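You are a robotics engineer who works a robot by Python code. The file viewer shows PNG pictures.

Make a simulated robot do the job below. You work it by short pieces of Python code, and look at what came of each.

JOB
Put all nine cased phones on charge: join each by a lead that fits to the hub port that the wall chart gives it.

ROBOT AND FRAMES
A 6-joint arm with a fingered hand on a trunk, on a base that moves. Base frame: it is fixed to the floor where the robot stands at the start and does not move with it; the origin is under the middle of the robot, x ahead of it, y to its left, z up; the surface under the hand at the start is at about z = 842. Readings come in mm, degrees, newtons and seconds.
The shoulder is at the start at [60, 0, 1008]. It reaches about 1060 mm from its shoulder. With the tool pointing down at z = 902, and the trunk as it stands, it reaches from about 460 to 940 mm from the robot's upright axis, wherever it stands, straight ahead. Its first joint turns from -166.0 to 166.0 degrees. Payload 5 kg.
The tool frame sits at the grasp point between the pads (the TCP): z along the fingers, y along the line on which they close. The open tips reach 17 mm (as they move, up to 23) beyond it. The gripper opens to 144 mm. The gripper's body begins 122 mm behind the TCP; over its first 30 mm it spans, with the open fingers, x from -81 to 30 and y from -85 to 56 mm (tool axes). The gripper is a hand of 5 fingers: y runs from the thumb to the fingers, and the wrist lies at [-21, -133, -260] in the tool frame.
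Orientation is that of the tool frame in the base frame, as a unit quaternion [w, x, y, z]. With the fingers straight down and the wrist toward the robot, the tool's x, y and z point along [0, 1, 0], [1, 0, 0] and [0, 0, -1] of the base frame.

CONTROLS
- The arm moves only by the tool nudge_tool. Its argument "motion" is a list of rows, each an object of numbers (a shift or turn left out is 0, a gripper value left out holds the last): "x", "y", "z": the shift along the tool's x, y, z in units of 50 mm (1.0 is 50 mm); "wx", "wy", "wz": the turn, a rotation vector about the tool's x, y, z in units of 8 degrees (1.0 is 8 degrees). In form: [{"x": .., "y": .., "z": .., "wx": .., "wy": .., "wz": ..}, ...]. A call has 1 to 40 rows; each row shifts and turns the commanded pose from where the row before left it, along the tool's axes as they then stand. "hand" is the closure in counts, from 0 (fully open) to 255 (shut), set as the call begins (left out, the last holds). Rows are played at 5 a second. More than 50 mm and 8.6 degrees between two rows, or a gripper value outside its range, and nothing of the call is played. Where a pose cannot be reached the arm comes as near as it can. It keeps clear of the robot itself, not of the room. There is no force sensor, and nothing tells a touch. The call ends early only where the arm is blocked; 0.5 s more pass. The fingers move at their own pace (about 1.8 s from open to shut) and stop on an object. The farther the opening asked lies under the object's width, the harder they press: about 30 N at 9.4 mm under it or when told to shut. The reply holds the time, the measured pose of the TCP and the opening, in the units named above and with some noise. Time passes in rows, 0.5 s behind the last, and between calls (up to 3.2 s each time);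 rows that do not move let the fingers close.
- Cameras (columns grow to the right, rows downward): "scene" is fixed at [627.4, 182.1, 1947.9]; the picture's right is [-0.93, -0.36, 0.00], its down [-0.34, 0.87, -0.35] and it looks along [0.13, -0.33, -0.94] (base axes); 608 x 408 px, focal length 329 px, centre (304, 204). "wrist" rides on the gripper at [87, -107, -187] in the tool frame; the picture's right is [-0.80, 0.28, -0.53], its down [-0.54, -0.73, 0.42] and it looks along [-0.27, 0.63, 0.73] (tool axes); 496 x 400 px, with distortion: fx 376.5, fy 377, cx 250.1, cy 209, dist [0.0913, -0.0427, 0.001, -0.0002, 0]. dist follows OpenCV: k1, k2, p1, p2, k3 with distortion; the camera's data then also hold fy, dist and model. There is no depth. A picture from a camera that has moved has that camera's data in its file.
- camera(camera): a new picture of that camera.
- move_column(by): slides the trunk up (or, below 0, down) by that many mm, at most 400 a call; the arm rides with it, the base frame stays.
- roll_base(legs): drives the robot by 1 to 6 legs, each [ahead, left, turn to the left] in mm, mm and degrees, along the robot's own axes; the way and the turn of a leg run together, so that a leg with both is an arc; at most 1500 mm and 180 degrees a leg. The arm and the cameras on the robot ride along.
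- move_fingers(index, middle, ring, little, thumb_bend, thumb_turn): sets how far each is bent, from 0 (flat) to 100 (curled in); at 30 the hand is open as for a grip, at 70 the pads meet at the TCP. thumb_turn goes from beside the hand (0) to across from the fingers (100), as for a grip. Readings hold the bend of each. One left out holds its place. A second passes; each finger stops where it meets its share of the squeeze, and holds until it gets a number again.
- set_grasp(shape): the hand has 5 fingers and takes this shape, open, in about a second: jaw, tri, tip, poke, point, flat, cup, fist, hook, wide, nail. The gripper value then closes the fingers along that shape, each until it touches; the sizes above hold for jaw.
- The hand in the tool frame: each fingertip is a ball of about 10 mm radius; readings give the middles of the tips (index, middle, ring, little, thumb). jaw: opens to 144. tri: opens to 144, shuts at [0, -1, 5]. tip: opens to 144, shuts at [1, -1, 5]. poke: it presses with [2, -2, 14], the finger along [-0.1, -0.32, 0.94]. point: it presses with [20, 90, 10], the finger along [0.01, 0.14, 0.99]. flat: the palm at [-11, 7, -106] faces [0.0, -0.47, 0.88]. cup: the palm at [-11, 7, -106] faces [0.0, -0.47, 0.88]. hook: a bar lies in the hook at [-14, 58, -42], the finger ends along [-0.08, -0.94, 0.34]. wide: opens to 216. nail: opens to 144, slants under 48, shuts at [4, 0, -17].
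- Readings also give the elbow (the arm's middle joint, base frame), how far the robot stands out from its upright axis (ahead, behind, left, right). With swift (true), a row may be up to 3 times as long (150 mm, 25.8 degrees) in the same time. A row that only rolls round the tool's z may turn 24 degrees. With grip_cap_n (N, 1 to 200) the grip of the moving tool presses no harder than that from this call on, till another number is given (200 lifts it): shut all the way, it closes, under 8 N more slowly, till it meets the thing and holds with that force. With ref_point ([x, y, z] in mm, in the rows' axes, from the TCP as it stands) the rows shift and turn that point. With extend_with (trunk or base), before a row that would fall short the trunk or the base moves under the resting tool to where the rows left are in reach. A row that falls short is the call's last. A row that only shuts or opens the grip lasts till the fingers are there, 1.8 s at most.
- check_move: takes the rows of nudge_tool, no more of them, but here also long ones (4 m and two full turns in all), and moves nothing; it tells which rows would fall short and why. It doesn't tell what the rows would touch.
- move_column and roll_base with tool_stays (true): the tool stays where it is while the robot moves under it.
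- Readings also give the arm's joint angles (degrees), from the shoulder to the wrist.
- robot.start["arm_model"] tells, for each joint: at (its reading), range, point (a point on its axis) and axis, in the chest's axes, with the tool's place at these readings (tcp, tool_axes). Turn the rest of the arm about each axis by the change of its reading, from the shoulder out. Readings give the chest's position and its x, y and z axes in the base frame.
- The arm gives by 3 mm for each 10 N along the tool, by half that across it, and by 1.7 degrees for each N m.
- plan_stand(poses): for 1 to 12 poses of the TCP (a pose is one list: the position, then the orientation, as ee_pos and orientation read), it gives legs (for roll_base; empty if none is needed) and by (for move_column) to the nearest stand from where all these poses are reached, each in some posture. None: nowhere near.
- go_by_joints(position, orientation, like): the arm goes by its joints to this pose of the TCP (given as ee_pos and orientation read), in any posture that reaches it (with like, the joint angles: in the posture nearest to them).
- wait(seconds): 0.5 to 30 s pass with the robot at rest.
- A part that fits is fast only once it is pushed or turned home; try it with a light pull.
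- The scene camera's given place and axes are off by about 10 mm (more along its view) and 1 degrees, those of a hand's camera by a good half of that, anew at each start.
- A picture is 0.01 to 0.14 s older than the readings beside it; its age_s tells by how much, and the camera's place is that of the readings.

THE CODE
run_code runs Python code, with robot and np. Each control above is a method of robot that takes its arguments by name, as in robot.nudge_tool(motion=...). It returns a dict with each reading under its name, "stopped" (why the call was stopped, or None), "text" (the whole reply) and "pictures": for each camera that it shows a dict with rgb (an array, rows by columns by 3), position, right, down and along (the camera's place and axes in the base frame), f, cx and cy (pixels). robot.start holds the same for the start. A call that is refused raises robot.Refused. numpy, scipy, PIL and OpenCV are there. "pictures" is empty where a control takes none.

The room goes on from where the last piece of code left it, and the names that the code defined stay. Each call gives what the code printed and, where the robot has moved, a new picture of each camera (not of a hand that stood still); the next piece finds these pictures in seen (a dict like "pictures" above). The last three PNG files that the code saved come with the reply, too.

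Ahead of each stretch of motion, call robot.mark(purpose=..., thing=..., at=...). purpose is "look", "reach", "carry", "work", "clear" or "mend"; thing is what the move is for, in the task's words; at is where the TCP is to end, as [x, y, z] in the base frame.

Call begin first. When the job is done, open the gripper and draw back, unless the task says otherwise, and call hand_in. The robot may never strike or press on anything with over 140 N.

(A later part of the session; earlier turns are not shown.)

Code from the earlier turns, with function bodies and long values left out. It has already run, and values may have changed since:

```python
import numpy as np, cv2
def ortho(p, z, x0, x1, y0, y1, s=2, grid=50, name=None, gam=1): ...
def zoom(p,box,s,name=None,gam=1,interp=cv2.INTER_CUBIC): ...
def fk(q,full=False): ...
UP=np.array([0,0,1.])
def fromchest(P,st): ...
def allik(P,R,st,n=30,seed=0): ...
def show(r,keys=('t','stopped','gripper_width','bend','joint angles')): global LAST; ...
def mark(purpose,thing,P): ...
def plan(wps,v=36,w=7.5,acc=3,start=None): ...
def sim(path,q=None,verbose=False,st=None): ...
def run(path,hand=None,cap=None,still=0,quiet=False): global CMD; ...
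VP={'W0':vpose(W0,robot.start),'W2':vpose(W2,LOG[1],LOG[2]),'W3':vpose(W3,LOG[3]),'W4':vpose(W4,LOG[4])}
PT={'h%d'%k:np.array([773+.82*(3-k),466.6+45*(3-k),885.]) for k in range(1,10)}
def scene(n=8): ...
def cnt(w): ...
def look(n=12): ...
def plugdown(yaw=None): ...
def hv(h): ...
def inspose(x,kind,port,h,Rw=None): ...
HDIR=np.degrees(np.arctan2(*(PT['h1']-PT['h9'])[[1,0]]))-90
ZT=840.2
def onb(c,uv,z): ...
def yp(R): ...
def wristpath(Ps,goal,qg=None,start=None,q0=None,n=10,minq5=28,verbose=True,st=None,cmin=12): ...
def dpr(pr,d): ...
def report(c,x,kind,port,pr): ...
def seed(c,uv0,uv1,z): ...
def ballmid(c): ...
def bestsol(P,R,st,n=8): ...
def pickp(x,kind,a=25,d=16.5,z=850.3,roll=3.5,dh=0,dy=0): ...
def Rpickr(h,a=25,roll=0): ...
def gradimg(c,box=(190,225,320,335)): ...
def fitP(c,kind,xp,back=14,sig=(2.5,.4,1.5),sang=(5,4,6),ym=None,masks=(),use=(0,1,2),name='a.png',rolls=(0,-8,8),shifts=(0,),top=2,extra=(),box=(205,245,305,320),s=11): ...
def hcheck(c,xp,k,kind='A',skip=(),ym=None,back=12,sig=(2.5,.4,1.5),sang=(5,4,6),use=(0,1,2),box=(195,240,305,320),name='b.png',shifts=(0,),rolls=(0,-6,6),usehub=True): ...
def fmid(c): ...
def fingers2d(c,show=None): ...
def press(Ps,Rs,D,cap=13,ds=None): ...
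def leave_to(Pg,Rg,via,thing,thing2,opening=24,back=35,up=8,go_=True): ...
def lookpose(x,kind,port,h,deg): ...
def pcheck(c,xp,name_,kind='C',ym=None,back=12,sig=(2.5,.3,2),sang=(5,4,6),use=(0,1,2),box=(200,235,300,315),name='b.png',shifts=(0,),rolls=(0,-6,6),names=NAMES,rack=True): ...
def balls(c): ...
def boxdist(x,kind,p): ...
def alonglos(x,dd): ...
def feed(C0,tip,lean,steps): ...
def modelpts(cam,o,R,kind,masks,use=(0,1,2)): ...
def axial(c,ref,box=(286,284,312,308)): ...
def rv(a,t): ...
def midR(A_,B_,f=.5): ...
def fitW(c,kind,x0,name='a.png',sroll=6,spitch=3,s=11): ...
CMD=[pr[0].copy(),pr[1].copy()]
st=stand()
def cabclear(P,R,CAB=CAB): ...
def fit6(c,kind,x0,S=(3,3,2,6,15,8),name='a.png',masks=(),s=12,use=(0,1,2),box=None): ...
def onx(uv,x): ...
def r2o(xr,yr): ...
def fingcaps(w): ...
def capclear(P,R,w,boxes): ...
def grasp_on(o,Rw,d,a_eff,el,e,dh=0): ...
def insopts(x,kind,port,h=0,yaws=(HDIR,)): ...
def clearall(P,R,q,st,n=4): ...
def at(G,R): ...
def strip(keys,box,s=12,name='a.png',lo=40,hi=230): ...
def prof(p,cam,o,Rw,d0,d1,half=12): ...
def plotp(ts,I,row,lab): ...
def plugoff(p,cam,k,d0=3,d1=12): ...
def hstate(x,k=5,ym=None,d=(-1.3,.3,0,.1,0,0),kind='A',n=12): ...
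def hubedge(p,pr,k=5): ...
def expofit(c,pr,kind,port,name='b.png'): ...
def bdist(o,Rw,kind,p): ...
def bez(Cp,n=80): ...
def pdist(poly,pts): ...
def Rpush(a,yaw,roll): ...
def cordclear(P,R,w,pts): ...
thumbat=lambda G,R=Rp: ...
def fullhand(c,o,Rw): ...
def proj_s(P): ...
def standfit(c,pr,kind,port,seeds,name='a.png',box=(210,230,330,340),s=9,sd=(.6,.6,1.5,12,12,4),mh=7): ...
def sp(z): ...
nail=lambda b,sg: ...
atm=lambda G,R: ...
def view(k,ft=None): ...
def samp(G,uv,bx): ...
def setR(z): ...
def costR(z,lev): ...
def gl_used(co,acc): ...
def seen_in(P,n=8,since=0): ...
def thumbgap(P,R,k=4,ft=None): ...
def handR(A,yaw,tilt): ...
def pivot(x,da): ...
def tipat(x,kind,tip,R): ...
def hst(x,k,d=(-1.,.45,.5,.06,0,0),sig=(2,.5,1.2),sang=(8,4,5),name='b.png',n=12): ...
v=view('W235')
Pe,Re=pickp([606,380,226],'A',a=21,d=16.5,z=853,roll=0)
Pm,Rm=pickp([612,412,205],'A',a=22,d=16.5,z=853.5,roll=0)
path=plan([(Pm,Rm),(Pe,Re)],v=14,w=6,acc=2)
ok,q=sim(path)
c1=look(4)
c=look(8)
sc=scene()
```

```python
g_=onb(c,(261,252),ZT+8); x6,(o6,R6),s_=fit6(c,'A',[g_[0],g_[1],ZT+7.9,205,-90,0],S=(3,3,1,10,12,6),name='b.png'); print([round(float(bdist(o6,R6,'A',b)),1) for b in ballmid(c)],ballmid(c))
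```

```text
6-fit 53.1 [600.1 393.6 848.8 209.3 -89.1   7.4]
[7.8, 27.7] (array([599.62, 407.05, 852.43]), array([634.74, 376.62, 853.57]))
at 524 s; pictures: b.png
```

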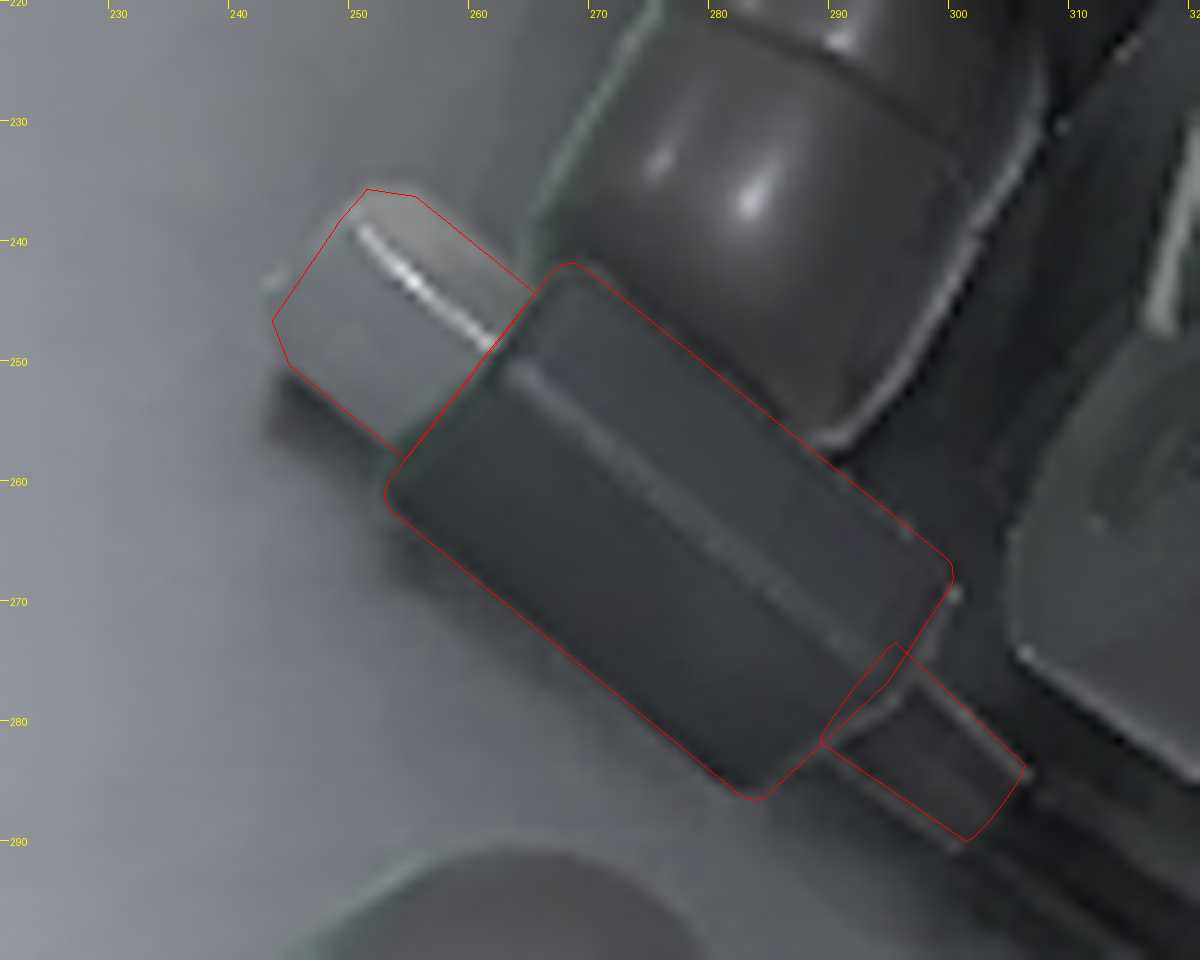

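```python
Rf=Rpickr(218,22,0); ib=np.array([4.,22.9,-16.]); lat=hv(209.3-90); G0=o6-hv(209.3)*12; G0[2]=ZT
pts=[G0+lat*16+UP*17,G0+lat*15.5+UP*22,G0+lat*9+UP*22,G0+lat*1+UP*22,G0-lat*7+UP*21,G0-lat*12+UP*19,G0-lat*12.5+UP*17.5]
path=[(p_-Rf@ib,Rf) for p_ in pts]; path[0]=(path[0][0],midR(CMD[1],Rf)); ok,q=sim(path); assert ok
run(path,still=1)
c1=look(6); zoom(c1,(200,200,360,340),6,'b.png',gam=.6)
```

```text
sim: rows 7 err 0.0 jump 3 margin 33 q5 106..109 clear 20 ('curl2', 'table') q [  41.   57.    0.   74. -130. -109.   86.]
TCP [629.6 369.8 841.5] t=525.5 stopped=None gripper_width=24.6 bend=[72.0, 93.0, 95.0, 96.0, 48.0, 100.0] joint angles=[41.0, 56.7, 0.0, 73.4, -129.5, -109.3, 86.6]
   meas-cmd [0.6 0.7 0.1] [-0.09  0.26  0.17]
W241 pose-cmd [ 0.8 -0.1  0.3] [-0.09  0.22  0.08] fk-cmd [1.  1.4 0.9]
at 526 s; pictures: scene, wrist, b.png
```

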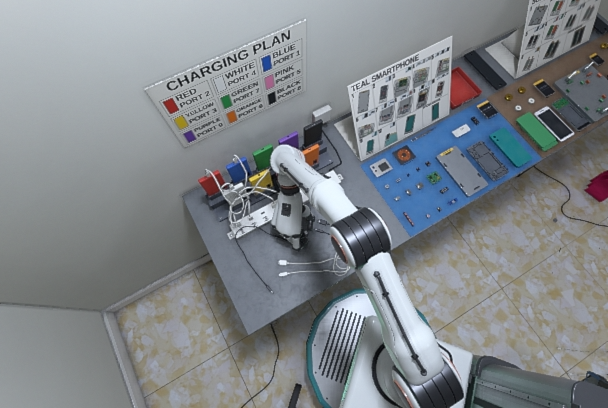

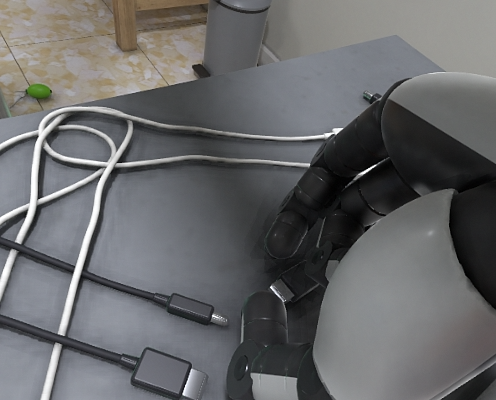

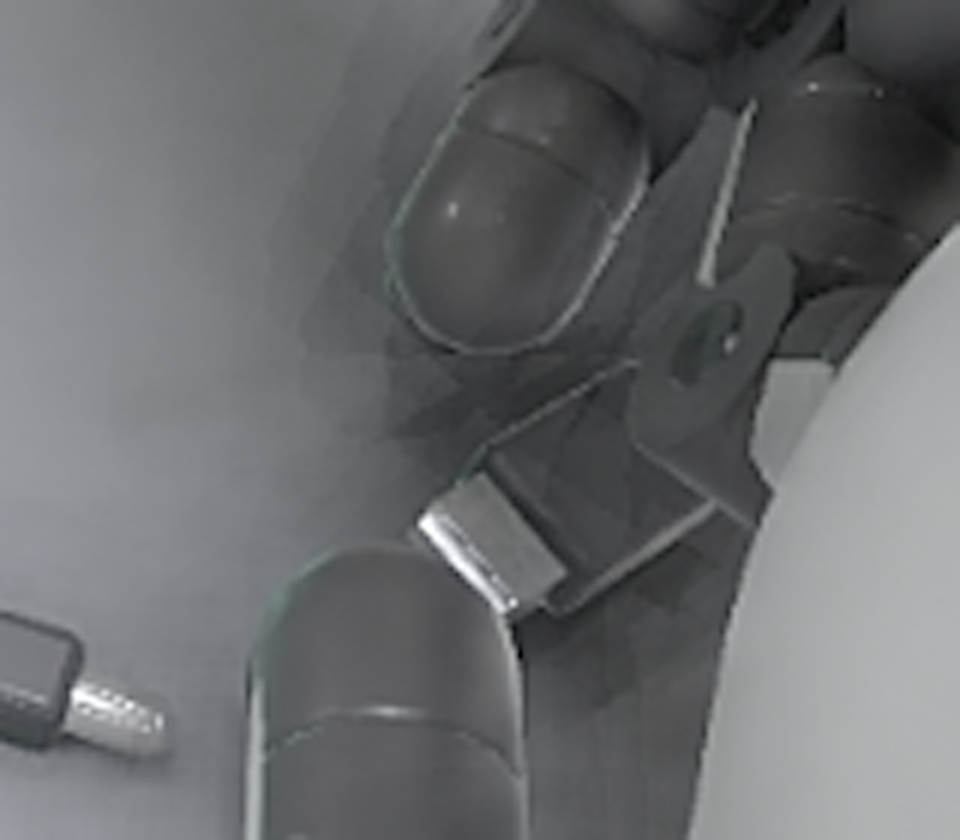

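```python
c=c1; s0_=seed(c,(287,288),(316,270),4.2); print(s0_)
for rl,nm in ((0,'a.png'),(-25,'b.png'),(25,'c.png')):
    x6,(o6,R6),s_=fit6(c,'A',[s0_[0],s0_[1],ZT+4.3+abs(rl)*.1,s0_[2],rl,0],S=(3,3,1,10,10,6),name=nm,masks=[np.array([[304,255],[330,240],[340,300],[322,286],[305,274]])])
```

```text
[np.float64(639.1002468148884), np.float64(380.18663643000093), np.float64(-89.3530620262849)]
   6-fit 37.2 [639.6 379.6 844.6 -89.1  -2.9   0.9]
   6-fit 34.9 [639.8 380.  847.7 -90.1 -26.   -7.8]
   6-fit 41.3 [639.4 380.8 847.1 -91.7  19.5  -7.6]
at 526 s; pictures: a.png, b.png, c.png
```

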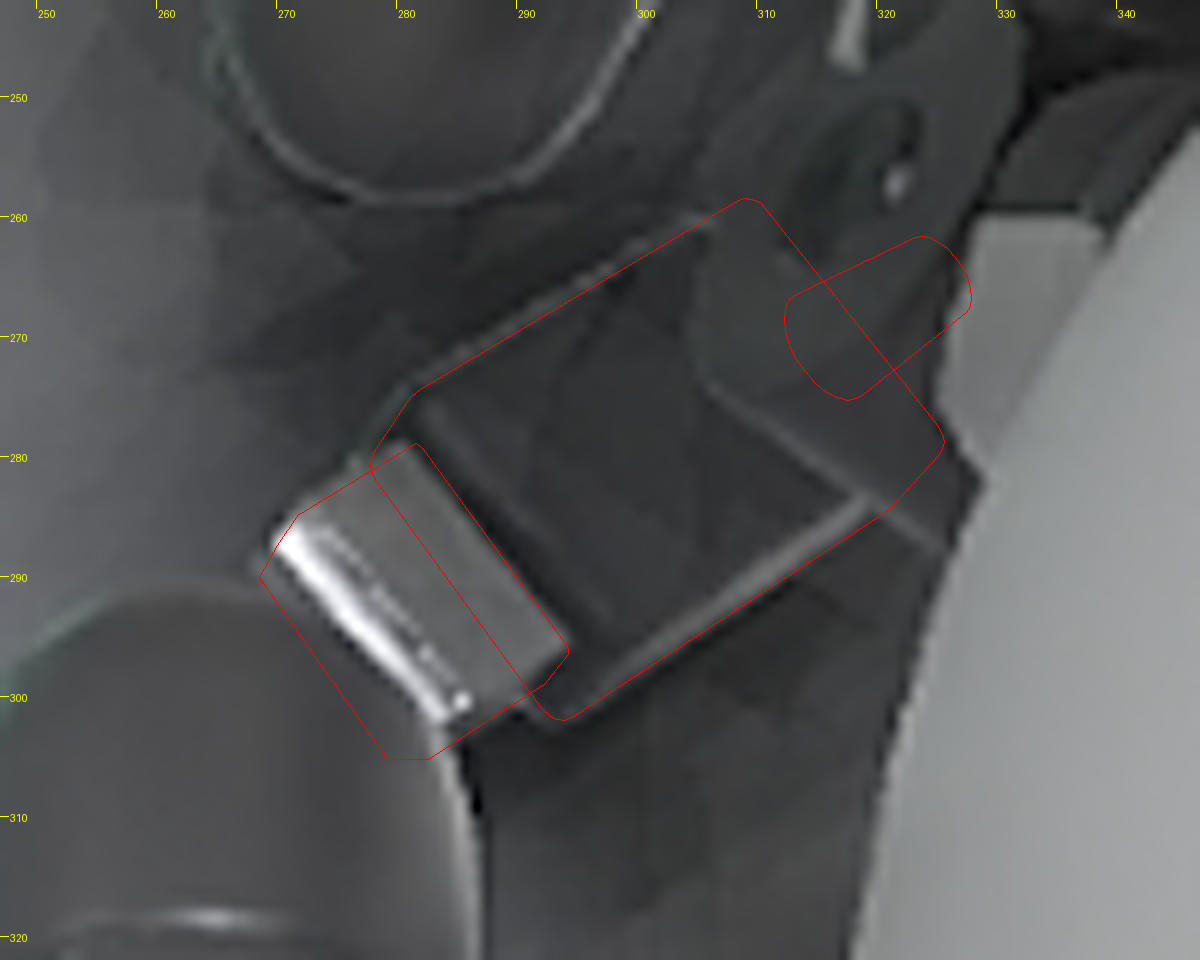

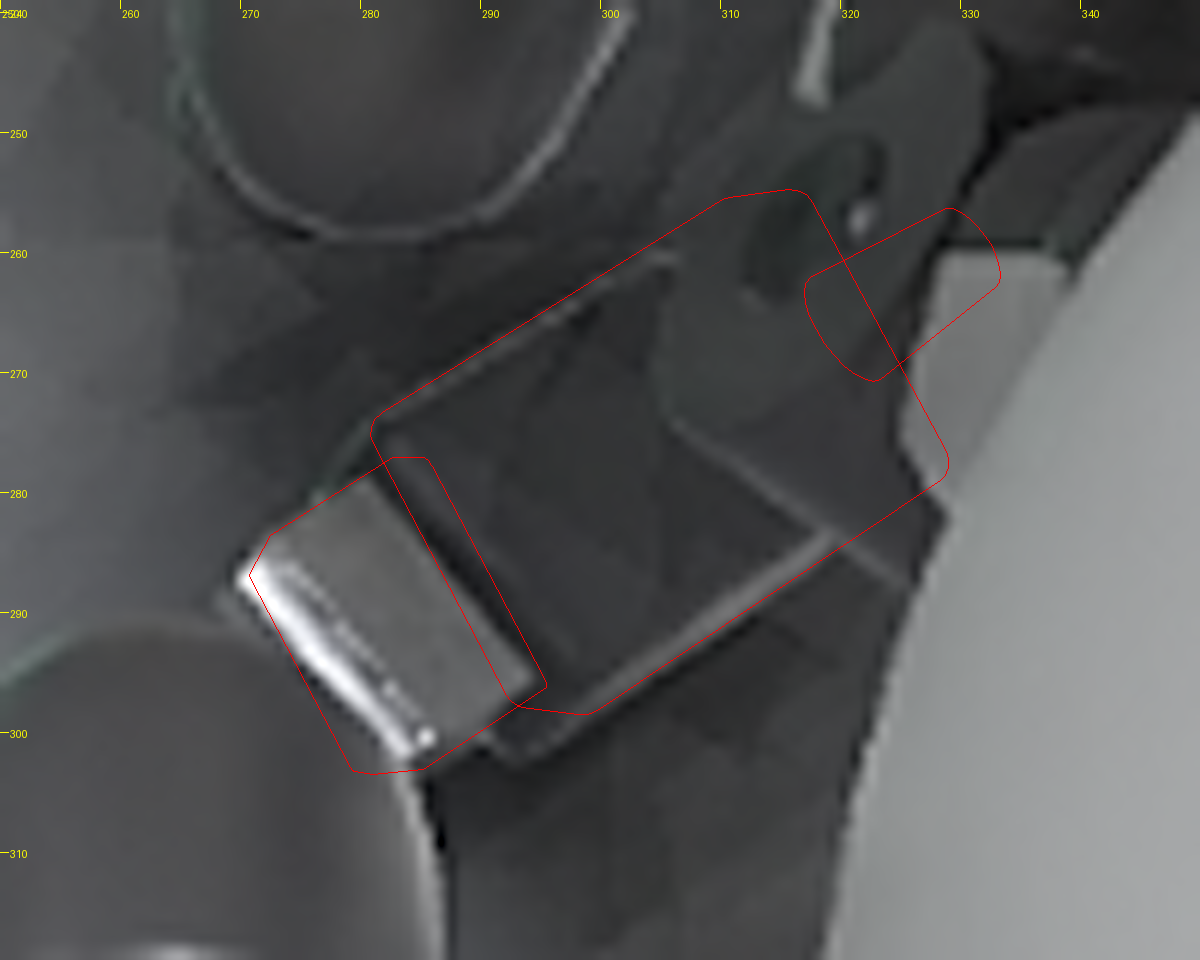

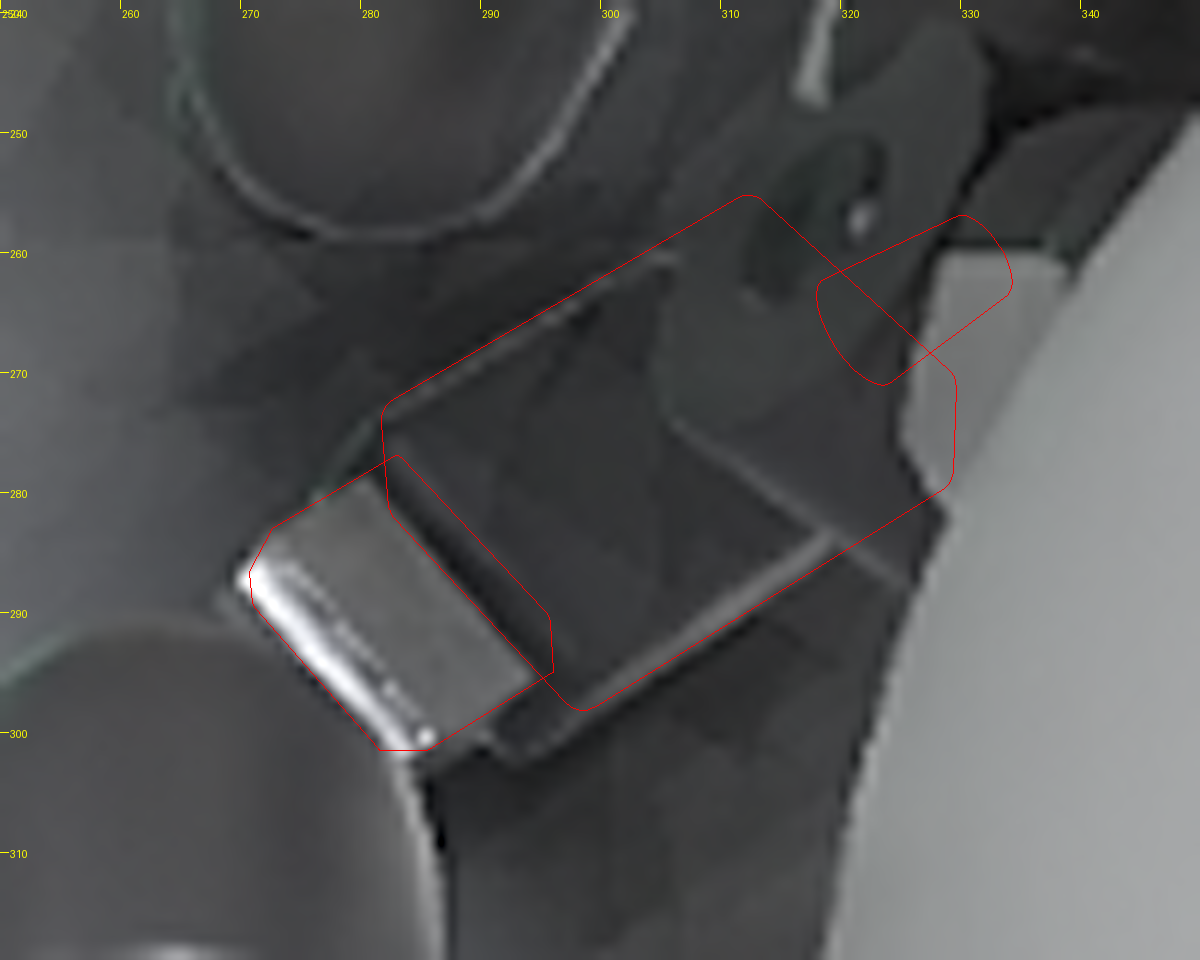

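```python
for dh_,a_ in ((0,23),(-8,23),(-8,20)):
    Pp,Rp_=pickp([639.6,379.6,271],'A',a=a_,d=18,z=850.3,roll=0,dh=dh_)
    path=plan([(CMD[0]+[3,8,22],midR(CMD[1],Rp_,.25)),(Pp+UP*26,midR(CMD[1],Rp_,.8)),(Pp+UP*13,Rp_)],v=20); ok,q=sim(path+[(Pp,Rp_)]); print(clearall(Pp,Rp_,q,st,5)); print(fromchest(fk(q,True)[2],st).round(0)[3:].tolist())
```

```text
sim: rows 11 err 0.0 jump 5 margin 9 q5 108..116 clear 11 ('curl2', 'table') q [  25.   56.    0.   77. -155. -108.   59.]
[(11, ('curl2', 'table'), [600.0, 449.0, 867.0]), (17, ('curl', 'table'), [623.0, 474.0, 873.0]), (21, ('knuckle', 'table'), [584.0, 406.0, 877.0]), (37, ('thumb', 'hub'), [694.0, 430.0, 916.0]), (39, ('fore', 'front'), [772.0, 519.0, 1064.0])]
[[574.0, 470.0, 1255.0], [772.0, 519.0, 1064.0], [730.0, 497.0, 1012.0]]
  sim: rows 10 err 0.0 jump 4 margin 14 q5 110..116 clear 11 ('curl2', 'table') q [  27.   57.    0.   74. -150. -111.   65.]
[(11, ('curl2', 'table'), [608.0, 454.0, 867.0]), (17, ('curl', 'table'), [634.0, 476.0, 873.0]), (21, ('knuckle', 'table'), [586.0, 414.0, 877.0]), (29, ('wr', 'front'), [778.0, 497.0, 1054.0]), (29, ('fore', 'front'), [787.0, 500.0, 1064.0])]
[[583.0, 457.0, 1249.0], [787.0, 500.0, 1064.0], [743.0, 483.0, 1012.0]]
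  sim: rows 10 err 0.0 jump 5 margin 15 q5 109..115 clear 14 ('curl2', 'table') q [  28.   56.    0.   76. -149. -109.   61.]
[(14, ('curl2', 'table'), [608.0, 453.0, 870.0]), (21, ('knuckle', 'table'), [586.0, 413.0, 877.0]), (21, ('curl', 'table'), [633.0, 474.0, 877.0]), (33, ('wr', 'front'), [768.0, 483.0, 1049.0]), (34, ('fore', 'front'), [786.0, 489.0, 1070.0])]
[[581.0, 449.0, 1255.0], [786.0, 489.0, 1070.0], [742.0, 475.0, 1017.0]]
at 526 s; pictures: none, as the robot has not moved
```

```python
Pp,Rp_=pickp([639.6,379.6,271],'A',a=23,d=18,z=850.3,roll=0,dh=-3)
path=plan([(CMD[0]+[3,8,18],midR(CMD[1],Rp_,.2)),(Pp+UP*24,midR(CMD[1],Rp_,.8)),(Pp+UP*13,Rp_)],v=20); ok,q=sim(path); assert ok
mark('reach','black lead for the yellow phone, hub plug',Pp); run(path)
c=look(8); print(ballmid(c))
for rl,nm in ((0,'a.png'),(-25,'b.png'),(20,'c.png')):
    x6,(o6,R6),s_=fit6(c,'A',[639.6,379.6,ZT+4.3+abs(rl)*.1,271,rl,0],S=(3,3,1,10,10,6),name=nm)
```

```text
sim: rows 9 err 0.0 jump 5 margin 11 q5 110..116 clear 24 ('curl2', 'table') q [  26.   55.    0.   77. -153. -110.   62.]
TCP [638.4 395.5 846.5] t=527.6 stopped=None gripper_width=24.6 bend=[72.0, 93.0, 95.0, 96.0, 48.0, 100.0] joint angles=[25.6, 54.6, 0.0, 76.8, -152.5, -110.3, 61.6]
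   meas-cmd [-0.6  1.2  0.2] [ 0.08  0.19 -0.01]
W242 pose-cmd [-0.6  0.4  0.2] [ 0.07  0.2  -0.02] fk-cmd [0.7 0.2 1.2]
(array([615.63, 397.9 , 862.98]), array([662.09, 398.74, 864.06]))
   6-fit 52.6 [639.3 378.  844.1 272.1  -2.1   1.1]
   6-fit 66.7 [638.9 378.2 846.4 273.2  -0.2   9.2]
   6-fit 61.4 [638.  378.2 846.5 270.9  19.6   7.8]
at 528 s; pictures: scene, wrist, a.png, b.png, c.png
```

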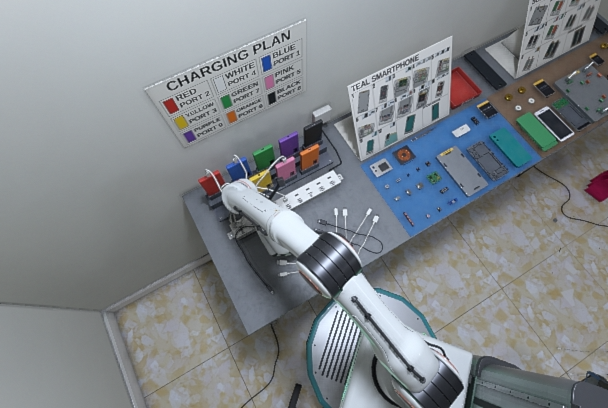

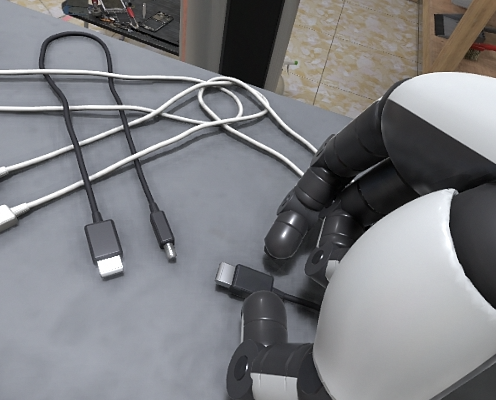

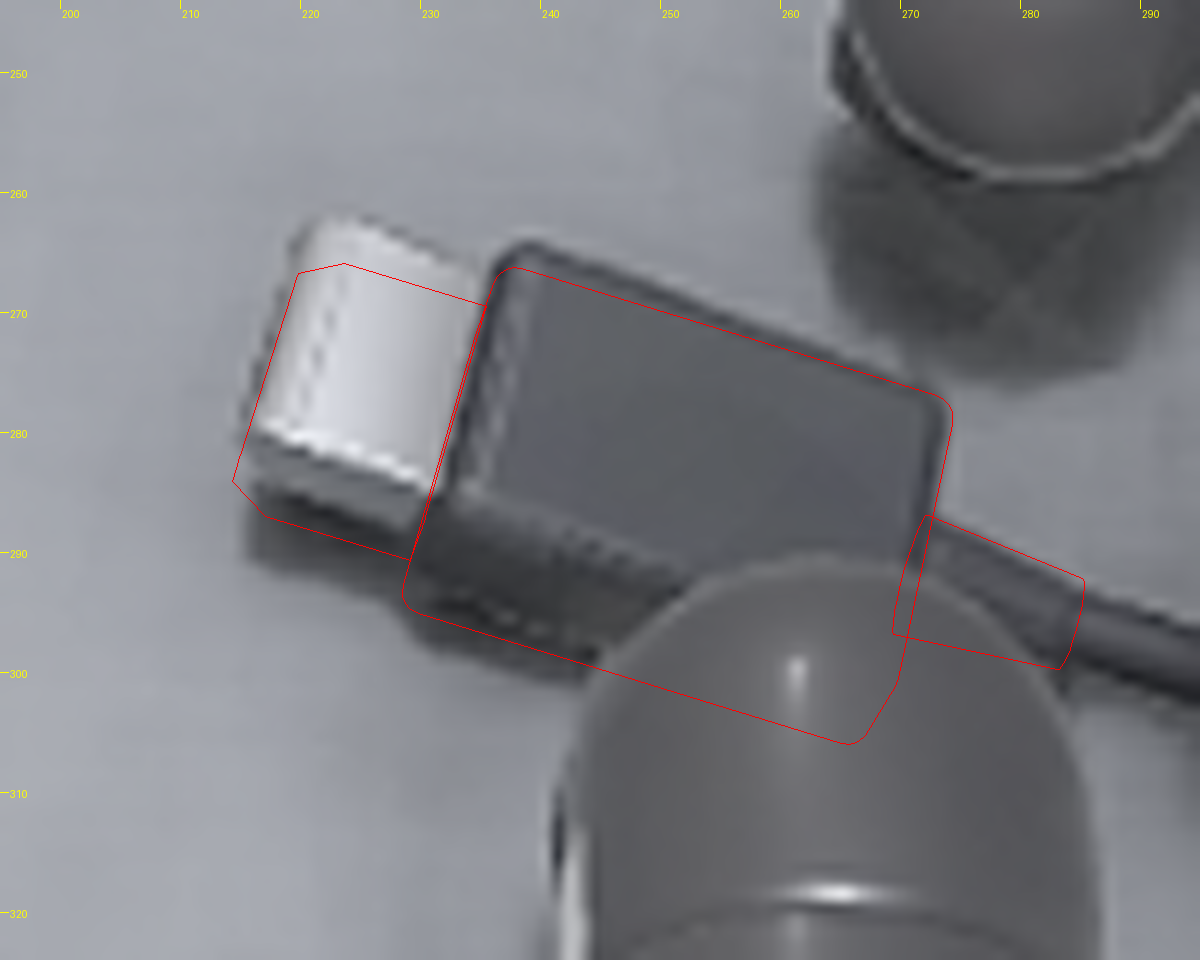

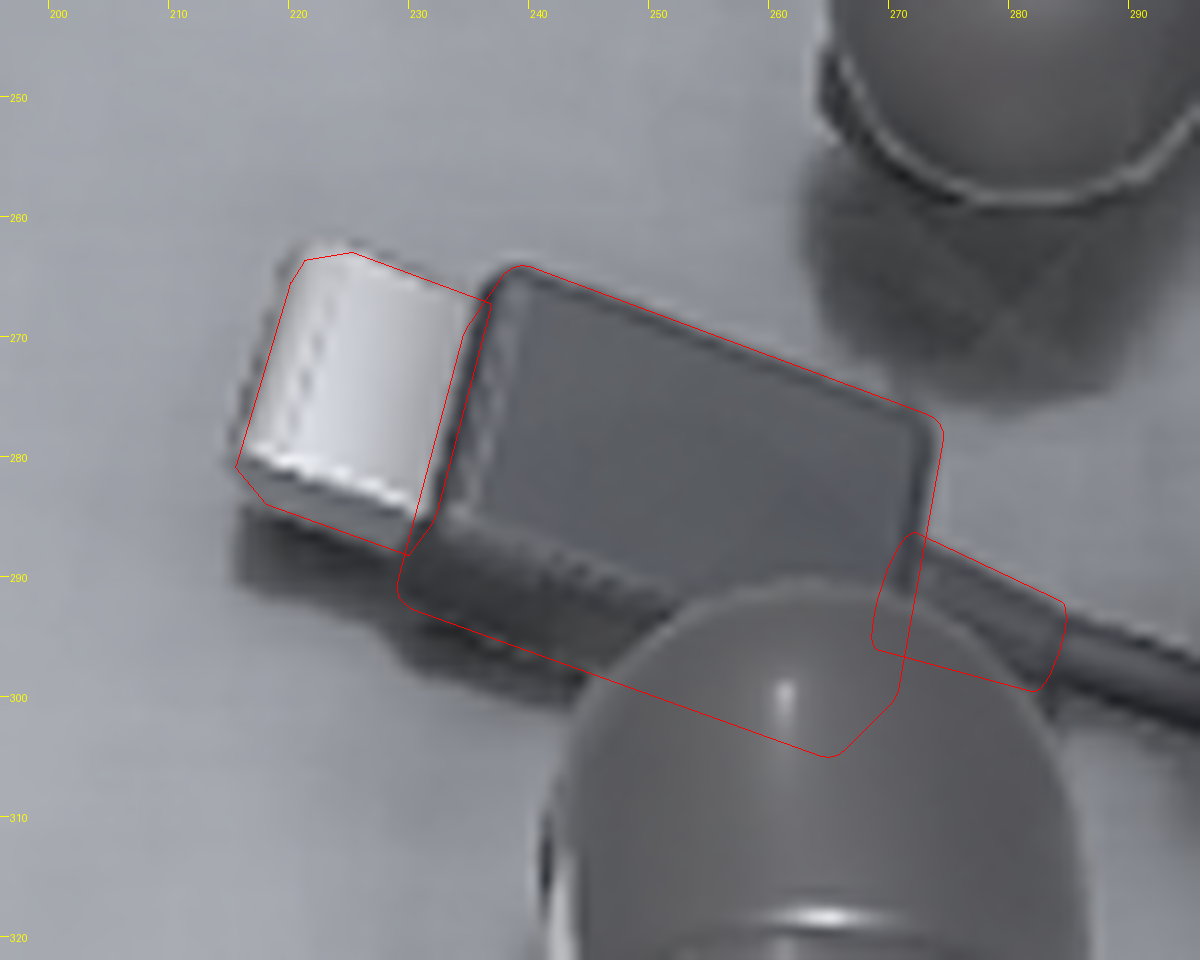

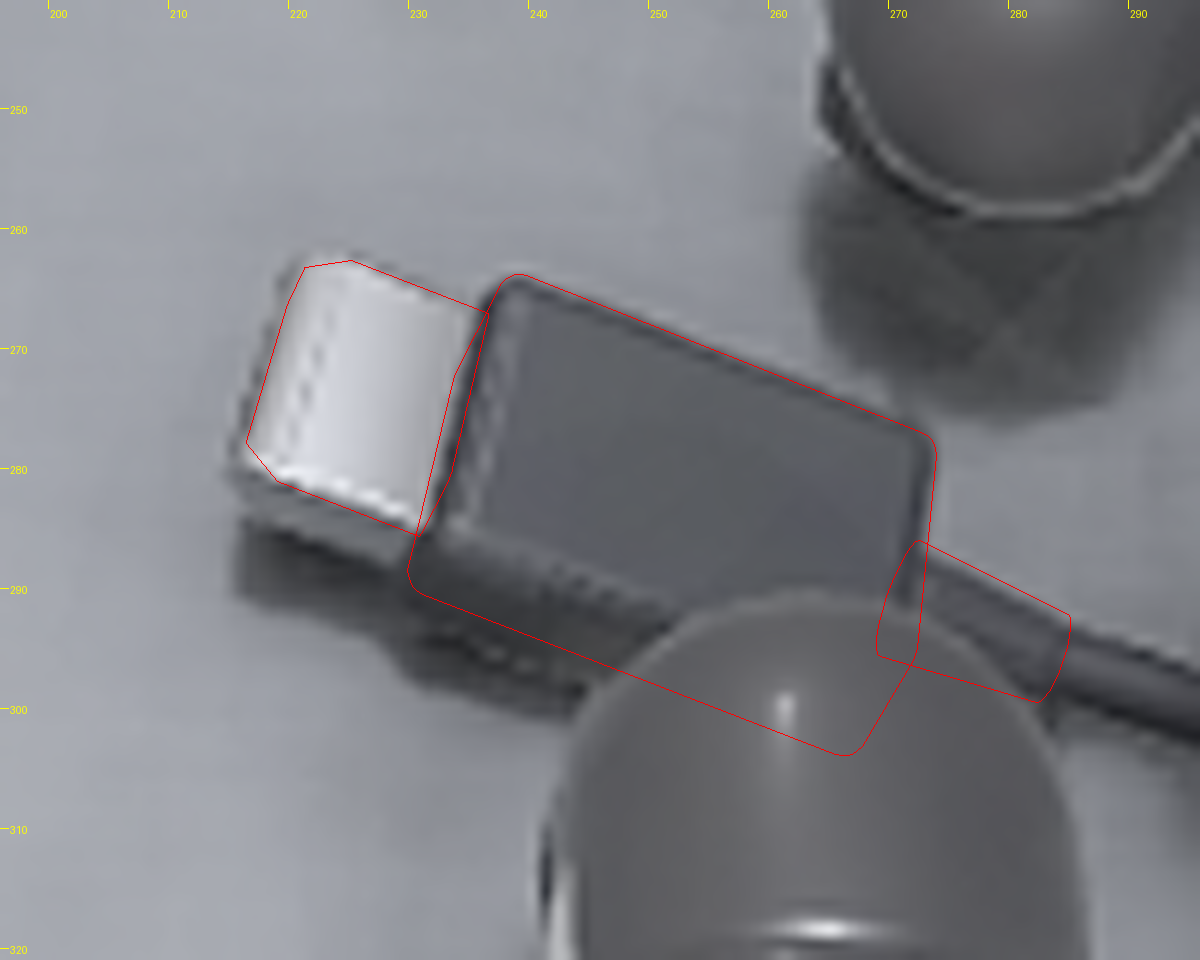

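```python
Pp,Rp_=pickp([639,378.2,272.5],'A',a=28.5,d=17.5,z=851.2,roll=0,dh=-2)
path=[(Pp+UP*8,Rp_),(Pp+UP*3,Rp_),(Pp+UP*.5,Rp_),(Pp,Rp_)]; ok,q=sim(path); print(clearall(Pp,Rp_,q,st,3)); assert ok
run(path); run([(Pp,Rp_)],hand=255,cap=13)
c=look(8); print(ballmid(c),np.round(LAST['fingertips'],1)[[0,4]])
x6,(o6,R6),s_=fit6(c,'A',[639,378.2,845.5,271,0,4],S=(2,2,1.2,6,10,6),name='a.png'); xh=fullhand(c,o6,R6); print(xh.round(1),[round(float(boxdist(xh,'A',b)),1) for b in balls(c)])
```

```text
sim: rows 4 err 0.0 jump 4 margin 7 q5 110..111 clear 7 ('curl2', 'table') q [  23.   58.    0.   76. -157. -110.   65.]
[(7, ('curl2', 'table'), [600.0, 449.0, 863.0]), (11, ('curl', 'table'), [622.0, 474.0, 867.0]), (21, ('knuckle', 'table'), [583.0, 407.0, 877.0])]
TCP [638.3 391.6 835.6] t=528.6 stopped=None gripper_width=24.9 bend=[72.0, 93.0, 95.0, 96.0, 48.0, 100.0] joint angles=[23.4, 57.3, 0.0, 75.9, -156.5, -110.8, 65.3]
   meas-cmd [0.2 0.8 1. ] [-0.25  0.08  0.22]
TCP [639.  390.6 835.2] t=529.3 stopped=None gripper_width=14.5 bend=[73.0, 93.0, 95.0, 96.0, 52.0, 100.0] joint angles=[23.4, 57.2, 0.0, 75.9, -156.5, -110.7, 65.2]
   meas-cmd [ 1.  -0.2  0.6] [-0.03 -0.05  0.1 ]
W243 pose-cmd [ 0.8 -0.3  0.7] [-0.03 -0.05  0.03] fk-cmd [ 1.5 -0.1  1.5]
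(array([623.52, 394.46, 850.97]), array([657.19, 397.02, 852.4 ])) [[  3.9  15.3 -15.7]
 [  2.6 -18.4 -18. ]]
   6-fit 62.1 [639.2 377.3 845.4 271.6   0.6   4.7]
[16.5 -0.2 -2.5 23.8 -1.1  0.7] [8.0, 12.4]
at 529 s; pictures: scene, wrist, a.png
```

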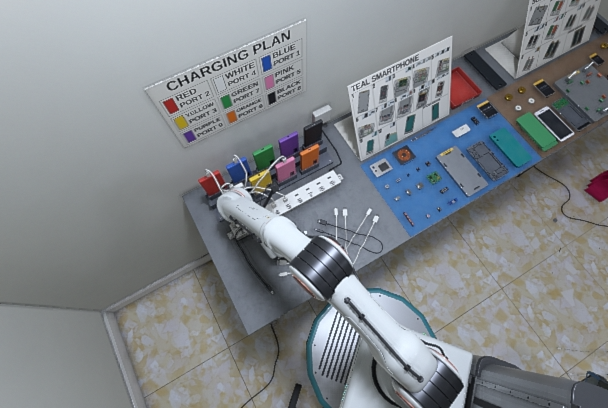

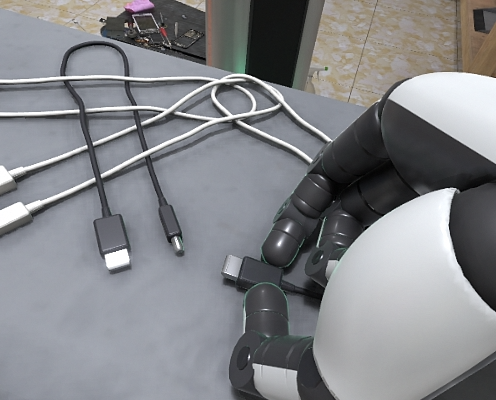

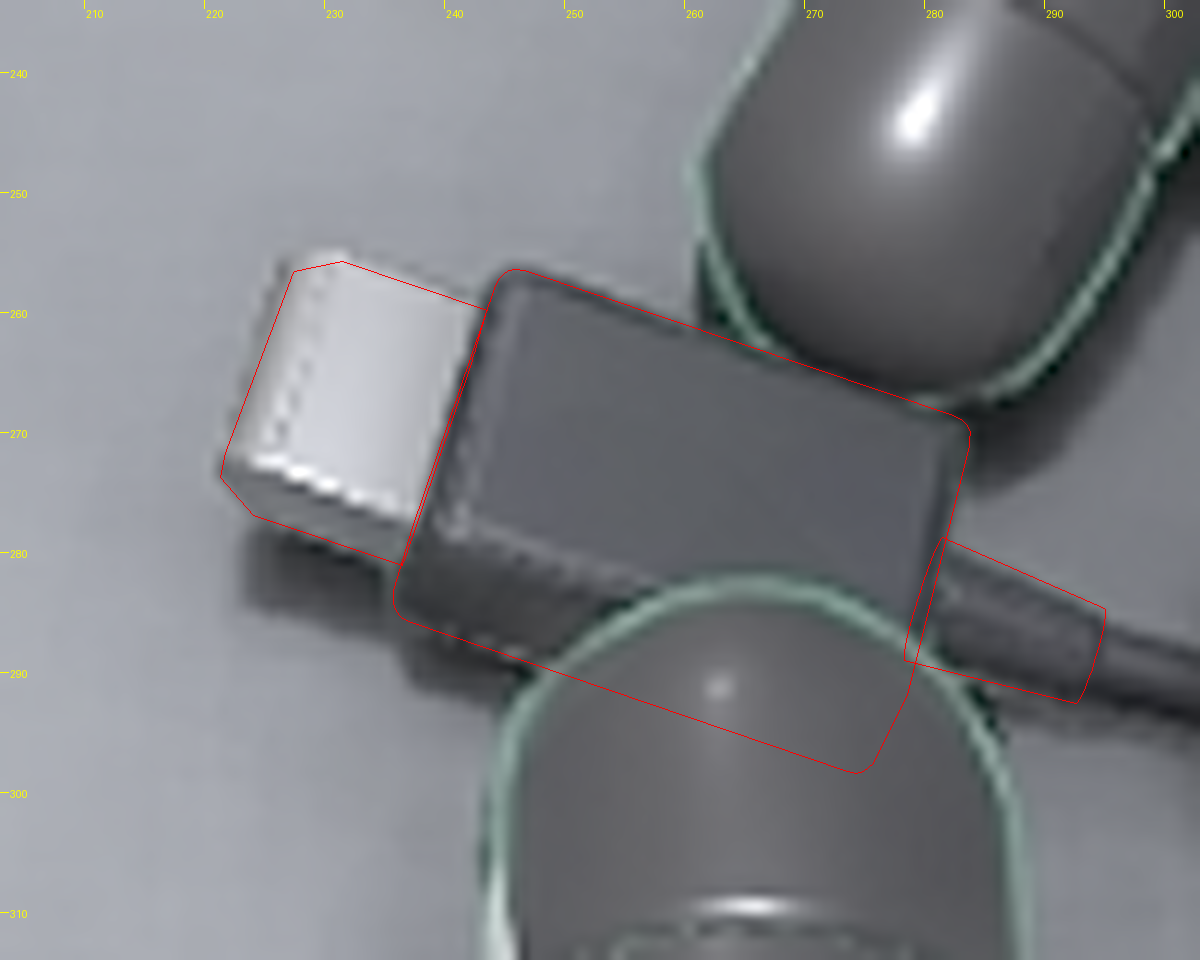

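```python
x=xh.copy(); x[1]=-1.5
Pi,Ri=inspose(x,'A',PT['h3'],9,Rw=plugdown(HDIR+1)); print(Pi,yp(Ri))
P1,R1=CMD[0].copy(),CMD[1].copy()
W=wristpath([(645,405,900),(680,440,935),(740,466,922)],(Pi,Ri),start=(P1+UP*16,R1))
path=[(P1,R1),(P1+UP*5,R1)]+plan([(P1+UP*16,R1)]+W,start=(P1+UP*5,R1),v=28); ok,q=sim(path); assert ok
mark('carry','hub plug of the black lead, to port 3',Pi); run(path)
c=look(12); print(np.round(LAST['fingertips'],1)[[0,4]]); zoom(c,(0,0,496,400),2,'a.png',gam=.7)
x,pr,e=hcheck(c,x,3,sig=(2.5,1,1.5),sang=(8,5,8)); print([round(float(boxdist(x,'A',b)),1) for b in balls(c)])
```

```text
[781.79 469.84 902.85] [ 1. 24.  1.]
  wristpath turn 131 (direct 123) clear 48 (30, 0) [[70, 99, -5], [35, 70, -4], [16, 53, -1], [8, 42, 2], [3, 30, 3]]
  sim: rows 22 err 0.0 jump 14 margin 7 q5 59..112 clear 7 ('curl2', 'table') q [ 43.  38.   0. 125. -31. -71. -41.]
TCP [782.5 470.9 900.4] t=534.3 stopped=None gripper_width=9.7 bend=[74.0, 100.0, 100.0, 100.0, 51.0, 100.0] joint angles=[43.2, 37.6, 0.0, 124.8, -31.5, -70.5, -40.3]
   meas-cmd [ 0.7  1.1 -2.5] [-0.1   0.17  0.09]
W244 pose-cmd [ 0.   0.4 -1.5] [-0.02  0.19  0.07] fk-cmd [ 1.6  1.3 -0.1]
[[  5.3  13.5 -16.5]
 [  4.1 -17.6 -18.2]]
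  hub pose [-0.65  0.64  0.07  0.01  0.   -0.  ] +- [0.77 0.36 0.13] [('d1', np.float64(0.6), [-2.8, 13.5]), ('d3', np.float64(0.71), [-0.4, 0.4]), ('d4', np.float64(0.87), [0.1, -0.1])]
   fit 65.4 [ 18.   -0.7  -2.1  21.2   3.6 -20.3] tip [26.5 -0.1  1.3]
tip-port [-1.29  2.63  6.13] lean [-2.8  4.7] twist 21.9 pose-cmd [-0.6  1.1 -1.4]
[7.7, 11.3]
at 535 s; pictures: scene, wrist, a.png, b.png
```

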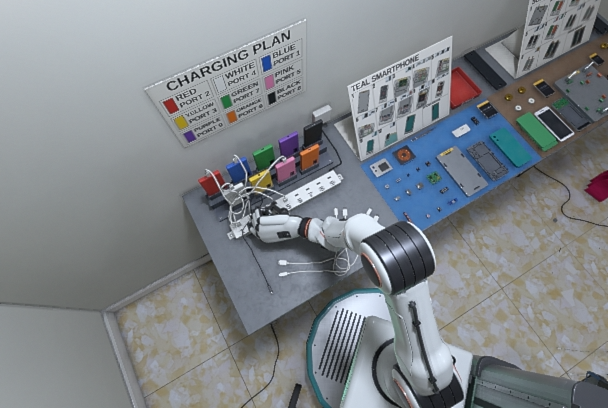

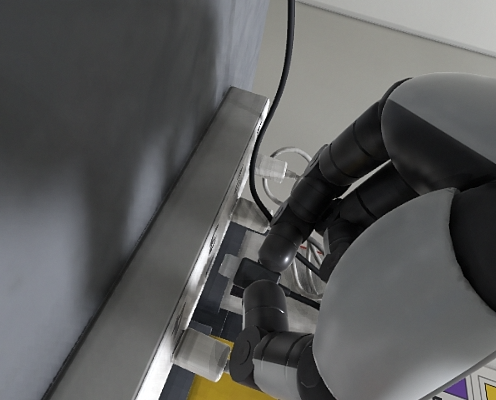

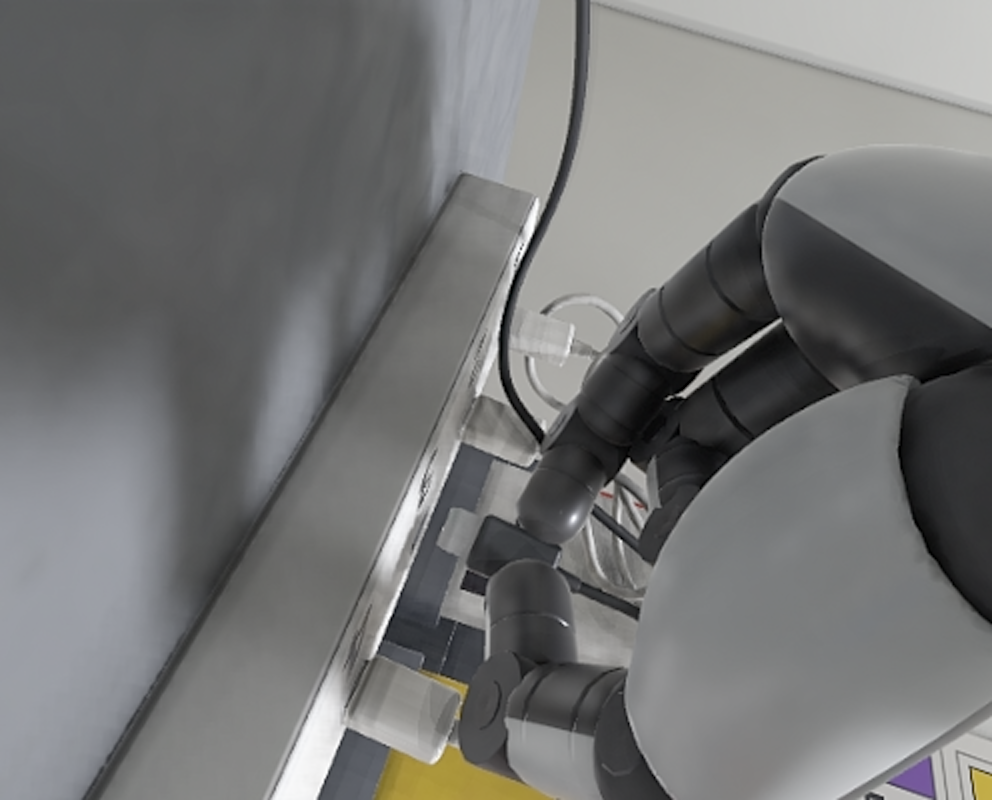

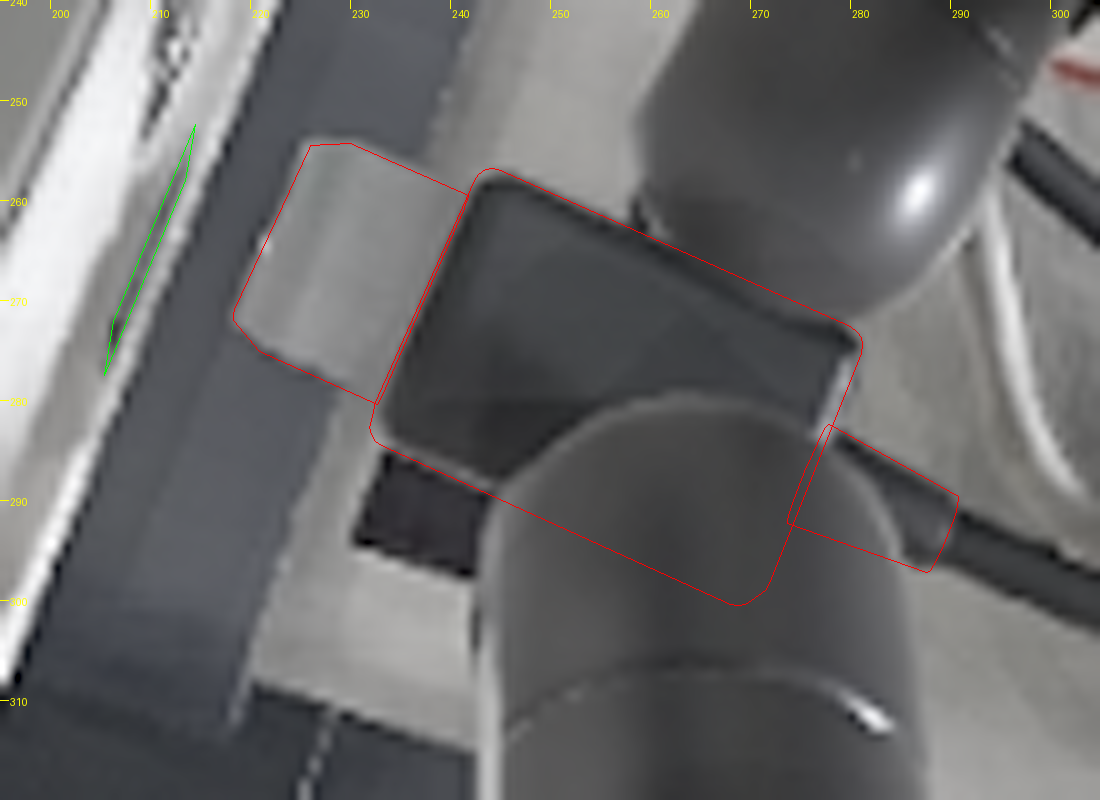

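```python
for k_,ft_ in (('W229',[[4.8,14.7,-16.1],0,0,0,[1.9,-17.6,-19.4]]),('W230',[[2.8,13.8,-15.9],0,0,0,[1.2,-17.2,-18.2]]),('W231',[[2.8,13.8,-15.9],0,0,0,[1.7,-18,-18.1]])):
    ft_=[f if f else [0,0,0] for f in ft_]; p_=dpr(VP[k_],np.array([-1.,.45,.5,.06,0,0])); print(k_,thumbgap(*p_,4,ft_)[0],thumbgap(*p_,2,ft_)[1:])
for rl in (-8,-14,-26,-34):
    x0_=x.copy(); x0_[5]=rl; fitP(c,'A',x0_,back=12,sig=(2.5,1,1.5),sang=(6,4,1.),name=None,rolls=(0,),top=1)
for A_,yw_,tl_,dep in((21,-17,-3.6,3),(21,-17,1,3),(17,-17,1,3),(17,-14,1,1.5),(17,-14,3,3),(21,-10,0,3),(21,-5,-2,3)):
    R_=handR(A_,yw_,tl_); P_=tipat(x,'A',PT['h3']-UP*dep,R_); q=allik(P_,R_,st,10)[0]
    print(A_,yw_,tl_,P_.round(1),thumbgap(P_,R_)[0],thumbgap(P_,R_,2)[1:],clearall(P_,R_,q,st,2)); report(c,x,'A',PT['h3'],(P_,R_))
```

```text
W229 (0.8, 2.2) [(8.4, 13.3), (8.7, 12.3)]
W230 (-0.8, -0.3) [(7.0, 11.7), (6.8, 10.4)]
W231 (0.7, 2.5) [(4.4, 8.5), (3.8, 7.1)]
   fit 65.3 [18.3 -1.  -2.9 18.6  3.  -8. ] tip [27.  -0.5  0. ]
   fit 66.5 [ 18.3  -1.   -2.8  18.3   2.5 -14.2] tip [27.  -0.6  0.1]
   fit 70.4 [ 18.2  -0.8  -2.7  18.7   2.7 -26.8] tip [26.9 -0.3  0.3]
   fit 69.7 [ 18.2  -0.5  -2.7  18.9   3.1 -32.9] tip [26.9  0.   0.3]
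21 -17 -3.6 [781.3 467.6 892.7] (12.7, 16.3) [(-1.6, 2.2), (-2.7, 0.8)] [(15, ('knuckle', 'hub'), [757.0, 534.0, 901.0]), (15, ('cam', 'table'), [550.0, 422.0, 880.0])]
tip-port [ 0.  0. -3.] lean [ 0.2 -0.1] twist 3.3 pose-cmd [ -0.5  -2.3 -10.1]
21 -17 1 [780.7 465.6 892.8] (11.3, 15.6) [(0.5, 4.0), (-0.9, 2.6)] [(6, ('cam', 'table'), [550.0, 421.0, 871.0]), (19, ('knuckle', 'hub'), [756.0, 531.0, 905.0])]
tip-port [ 0.  0. -3.] lean [1.6 4.3] twist 3.3 pose-cmd [ -1.1  -4.2 -10.1]
17 -17 1 [779.  466.2 893.3] (13.1, 17.6) [(1.4, 5.2), (0.2, 3.8)] [(-8, ('cam', 'table'), [550.0, 421.0, 857.0]), (17, ('knuckle', 'hub'), [754.0, 532.0, 903.0])]
tip-port [ 0.  0. -3.] lean [5.4 3.1] twist 3.5 pose-cmd [-2.8 -3.7 -9.6]
17 -14 1 [779.1 466.5 894.8] (11.6, 15.6) [(3.6, 7.1), (2.5, 5.7)] [(-6, ('cam', 'table'), [553.0, 410.0, 859.0]), (18, ('knuckle', 'hub'), [750.0, 531.0, 904.0])]
tip-port [ 0.   0.  -1.5] lean [5.2 3.4] twist 6.5 pose-cmd [-2.7 -3.3 -8.1]
17 -14 3 [778.8 465.6 893.3] (10.9, 15.3) [(4.1, 7.9), (2.8, 6.5)] [(-12, ('cam', 'table'), [553.0, 410.0, 853.0]), (18, ('knuckle', 'hub'), [750.0, 530.0, 904.0])]
tip-port [ 0.  0. -3.] lean [5.8 5.3] twist 6.5 pose-cmd [-2.9 -4.2 -9.6]
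21 -10 0 [781.  467.  892.8] (7.5, 11.0) [(4.1, 8.0), (3.0, 6.6)] [(8, ('cam', 'table'), [557.0, 394.0, 873.0]), (18, ('knuckle', 'hub'), [748.0, 529.0, 904.0])]
tip-port [ 0.  0. -3.] lean [0.9 3.5] twist 10.3 pose-cmd [ -0.8  -2.8 -10.1]
21 -5 -2 [781.2 468.6 892.7] (5.3, 7.7) [(6.2, 10.7), (5.6, 9.3)] [(12, ('cam', 'table'), [565.0, 376.0, 877.0]), (16, ('knuckle', 'hub'), [743.0, 528.0, 902.0])]
tip-port [ 0.  0. -3.] lean [0.4 1.6] twist 15.3 pose-cmd [ -0.6  -1.2 -10.1]
at 535 s; pictures: none, as the robot has not moved
```

```python
x0_=x.copy(); x0_[5]=-23; x=fitP(c,'A',x0_,back=12,sig=(2.5,1,1.5),sang=(6,4,1.),name=None,rolls=(0,),top=1)
off=c['cmd'][0]-pr[0]; dR=c['cmd'][1]@pr[1].T
R_=handR(21.5,-11,-1.5); P_=tipat(x,'A',PT['h3']+[.3,.3,2.2],R_); print(off)
path=plan([(P_+[.8,-.9,.6],dR@R_)],acc=2,w=5); ok,q=sim(path); assert ok
mark('work','hub plug of the black lead, into port 3',P_-UP*5); run(path)
c,x,pr,e=hst(x,3,sig=(1.5,.6,1),sang=(4,3,1.5)); print(thumbgap(*pr,2)[1:]); zoom(c,(170,160,370,400),4.5,'a.png',gam=.7)
```

```text
fit 71.6 [ 18.6  -1.4  -3.3  17.3   1.8 -23.1] tip [27.3 -1.1 -0.5]
[ 0.62 -1.07  1.43]
  sim: rows 4 err 0.0 jump 9 margin 18 q5 70..71 clear 18 ('cam', 'table') q [ 35.  38.   0. 129.  -6. -70. -53.]
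TCP [784.1 468.6 900.4] t=536.4 stopped=None gripper_width=5.2 bend=[74.0, 100.0, 100.0, 100.0, 52.0, 100.0] joint angles=[35.1, 37.1, 0.0, 129.1, -6.5, -70.3, -51.9]
   meas-cmd [-0.5  1.2  1.8] [ 0.35 -0.03  0.19]
W245 pose-cmd [-0.8  0.2  1.3] [ 0.38 -0.05  0.2 ] fk-cmd [0.5 1.2 1.6]
   fit 63.4 [ 18.2  -1.2  -3.3  18.2   5.3 -23.5] tip [26.9 -0.3 -0.5]
tip-port [-0.2   0.98  4.91] lean [-2.2  4.8] twist 12.4 pose-cmd [-1.8  0.6  1.8]
depth 5.21 [7.9, 10.6] [[4.4, 10.3, -16.7], [4.7, -17.0, -17.2]]
[(7.4, 7.8), (6.0, 6.4)]
at 539 s; pictures: scene, wrist, b.png, a.png
```

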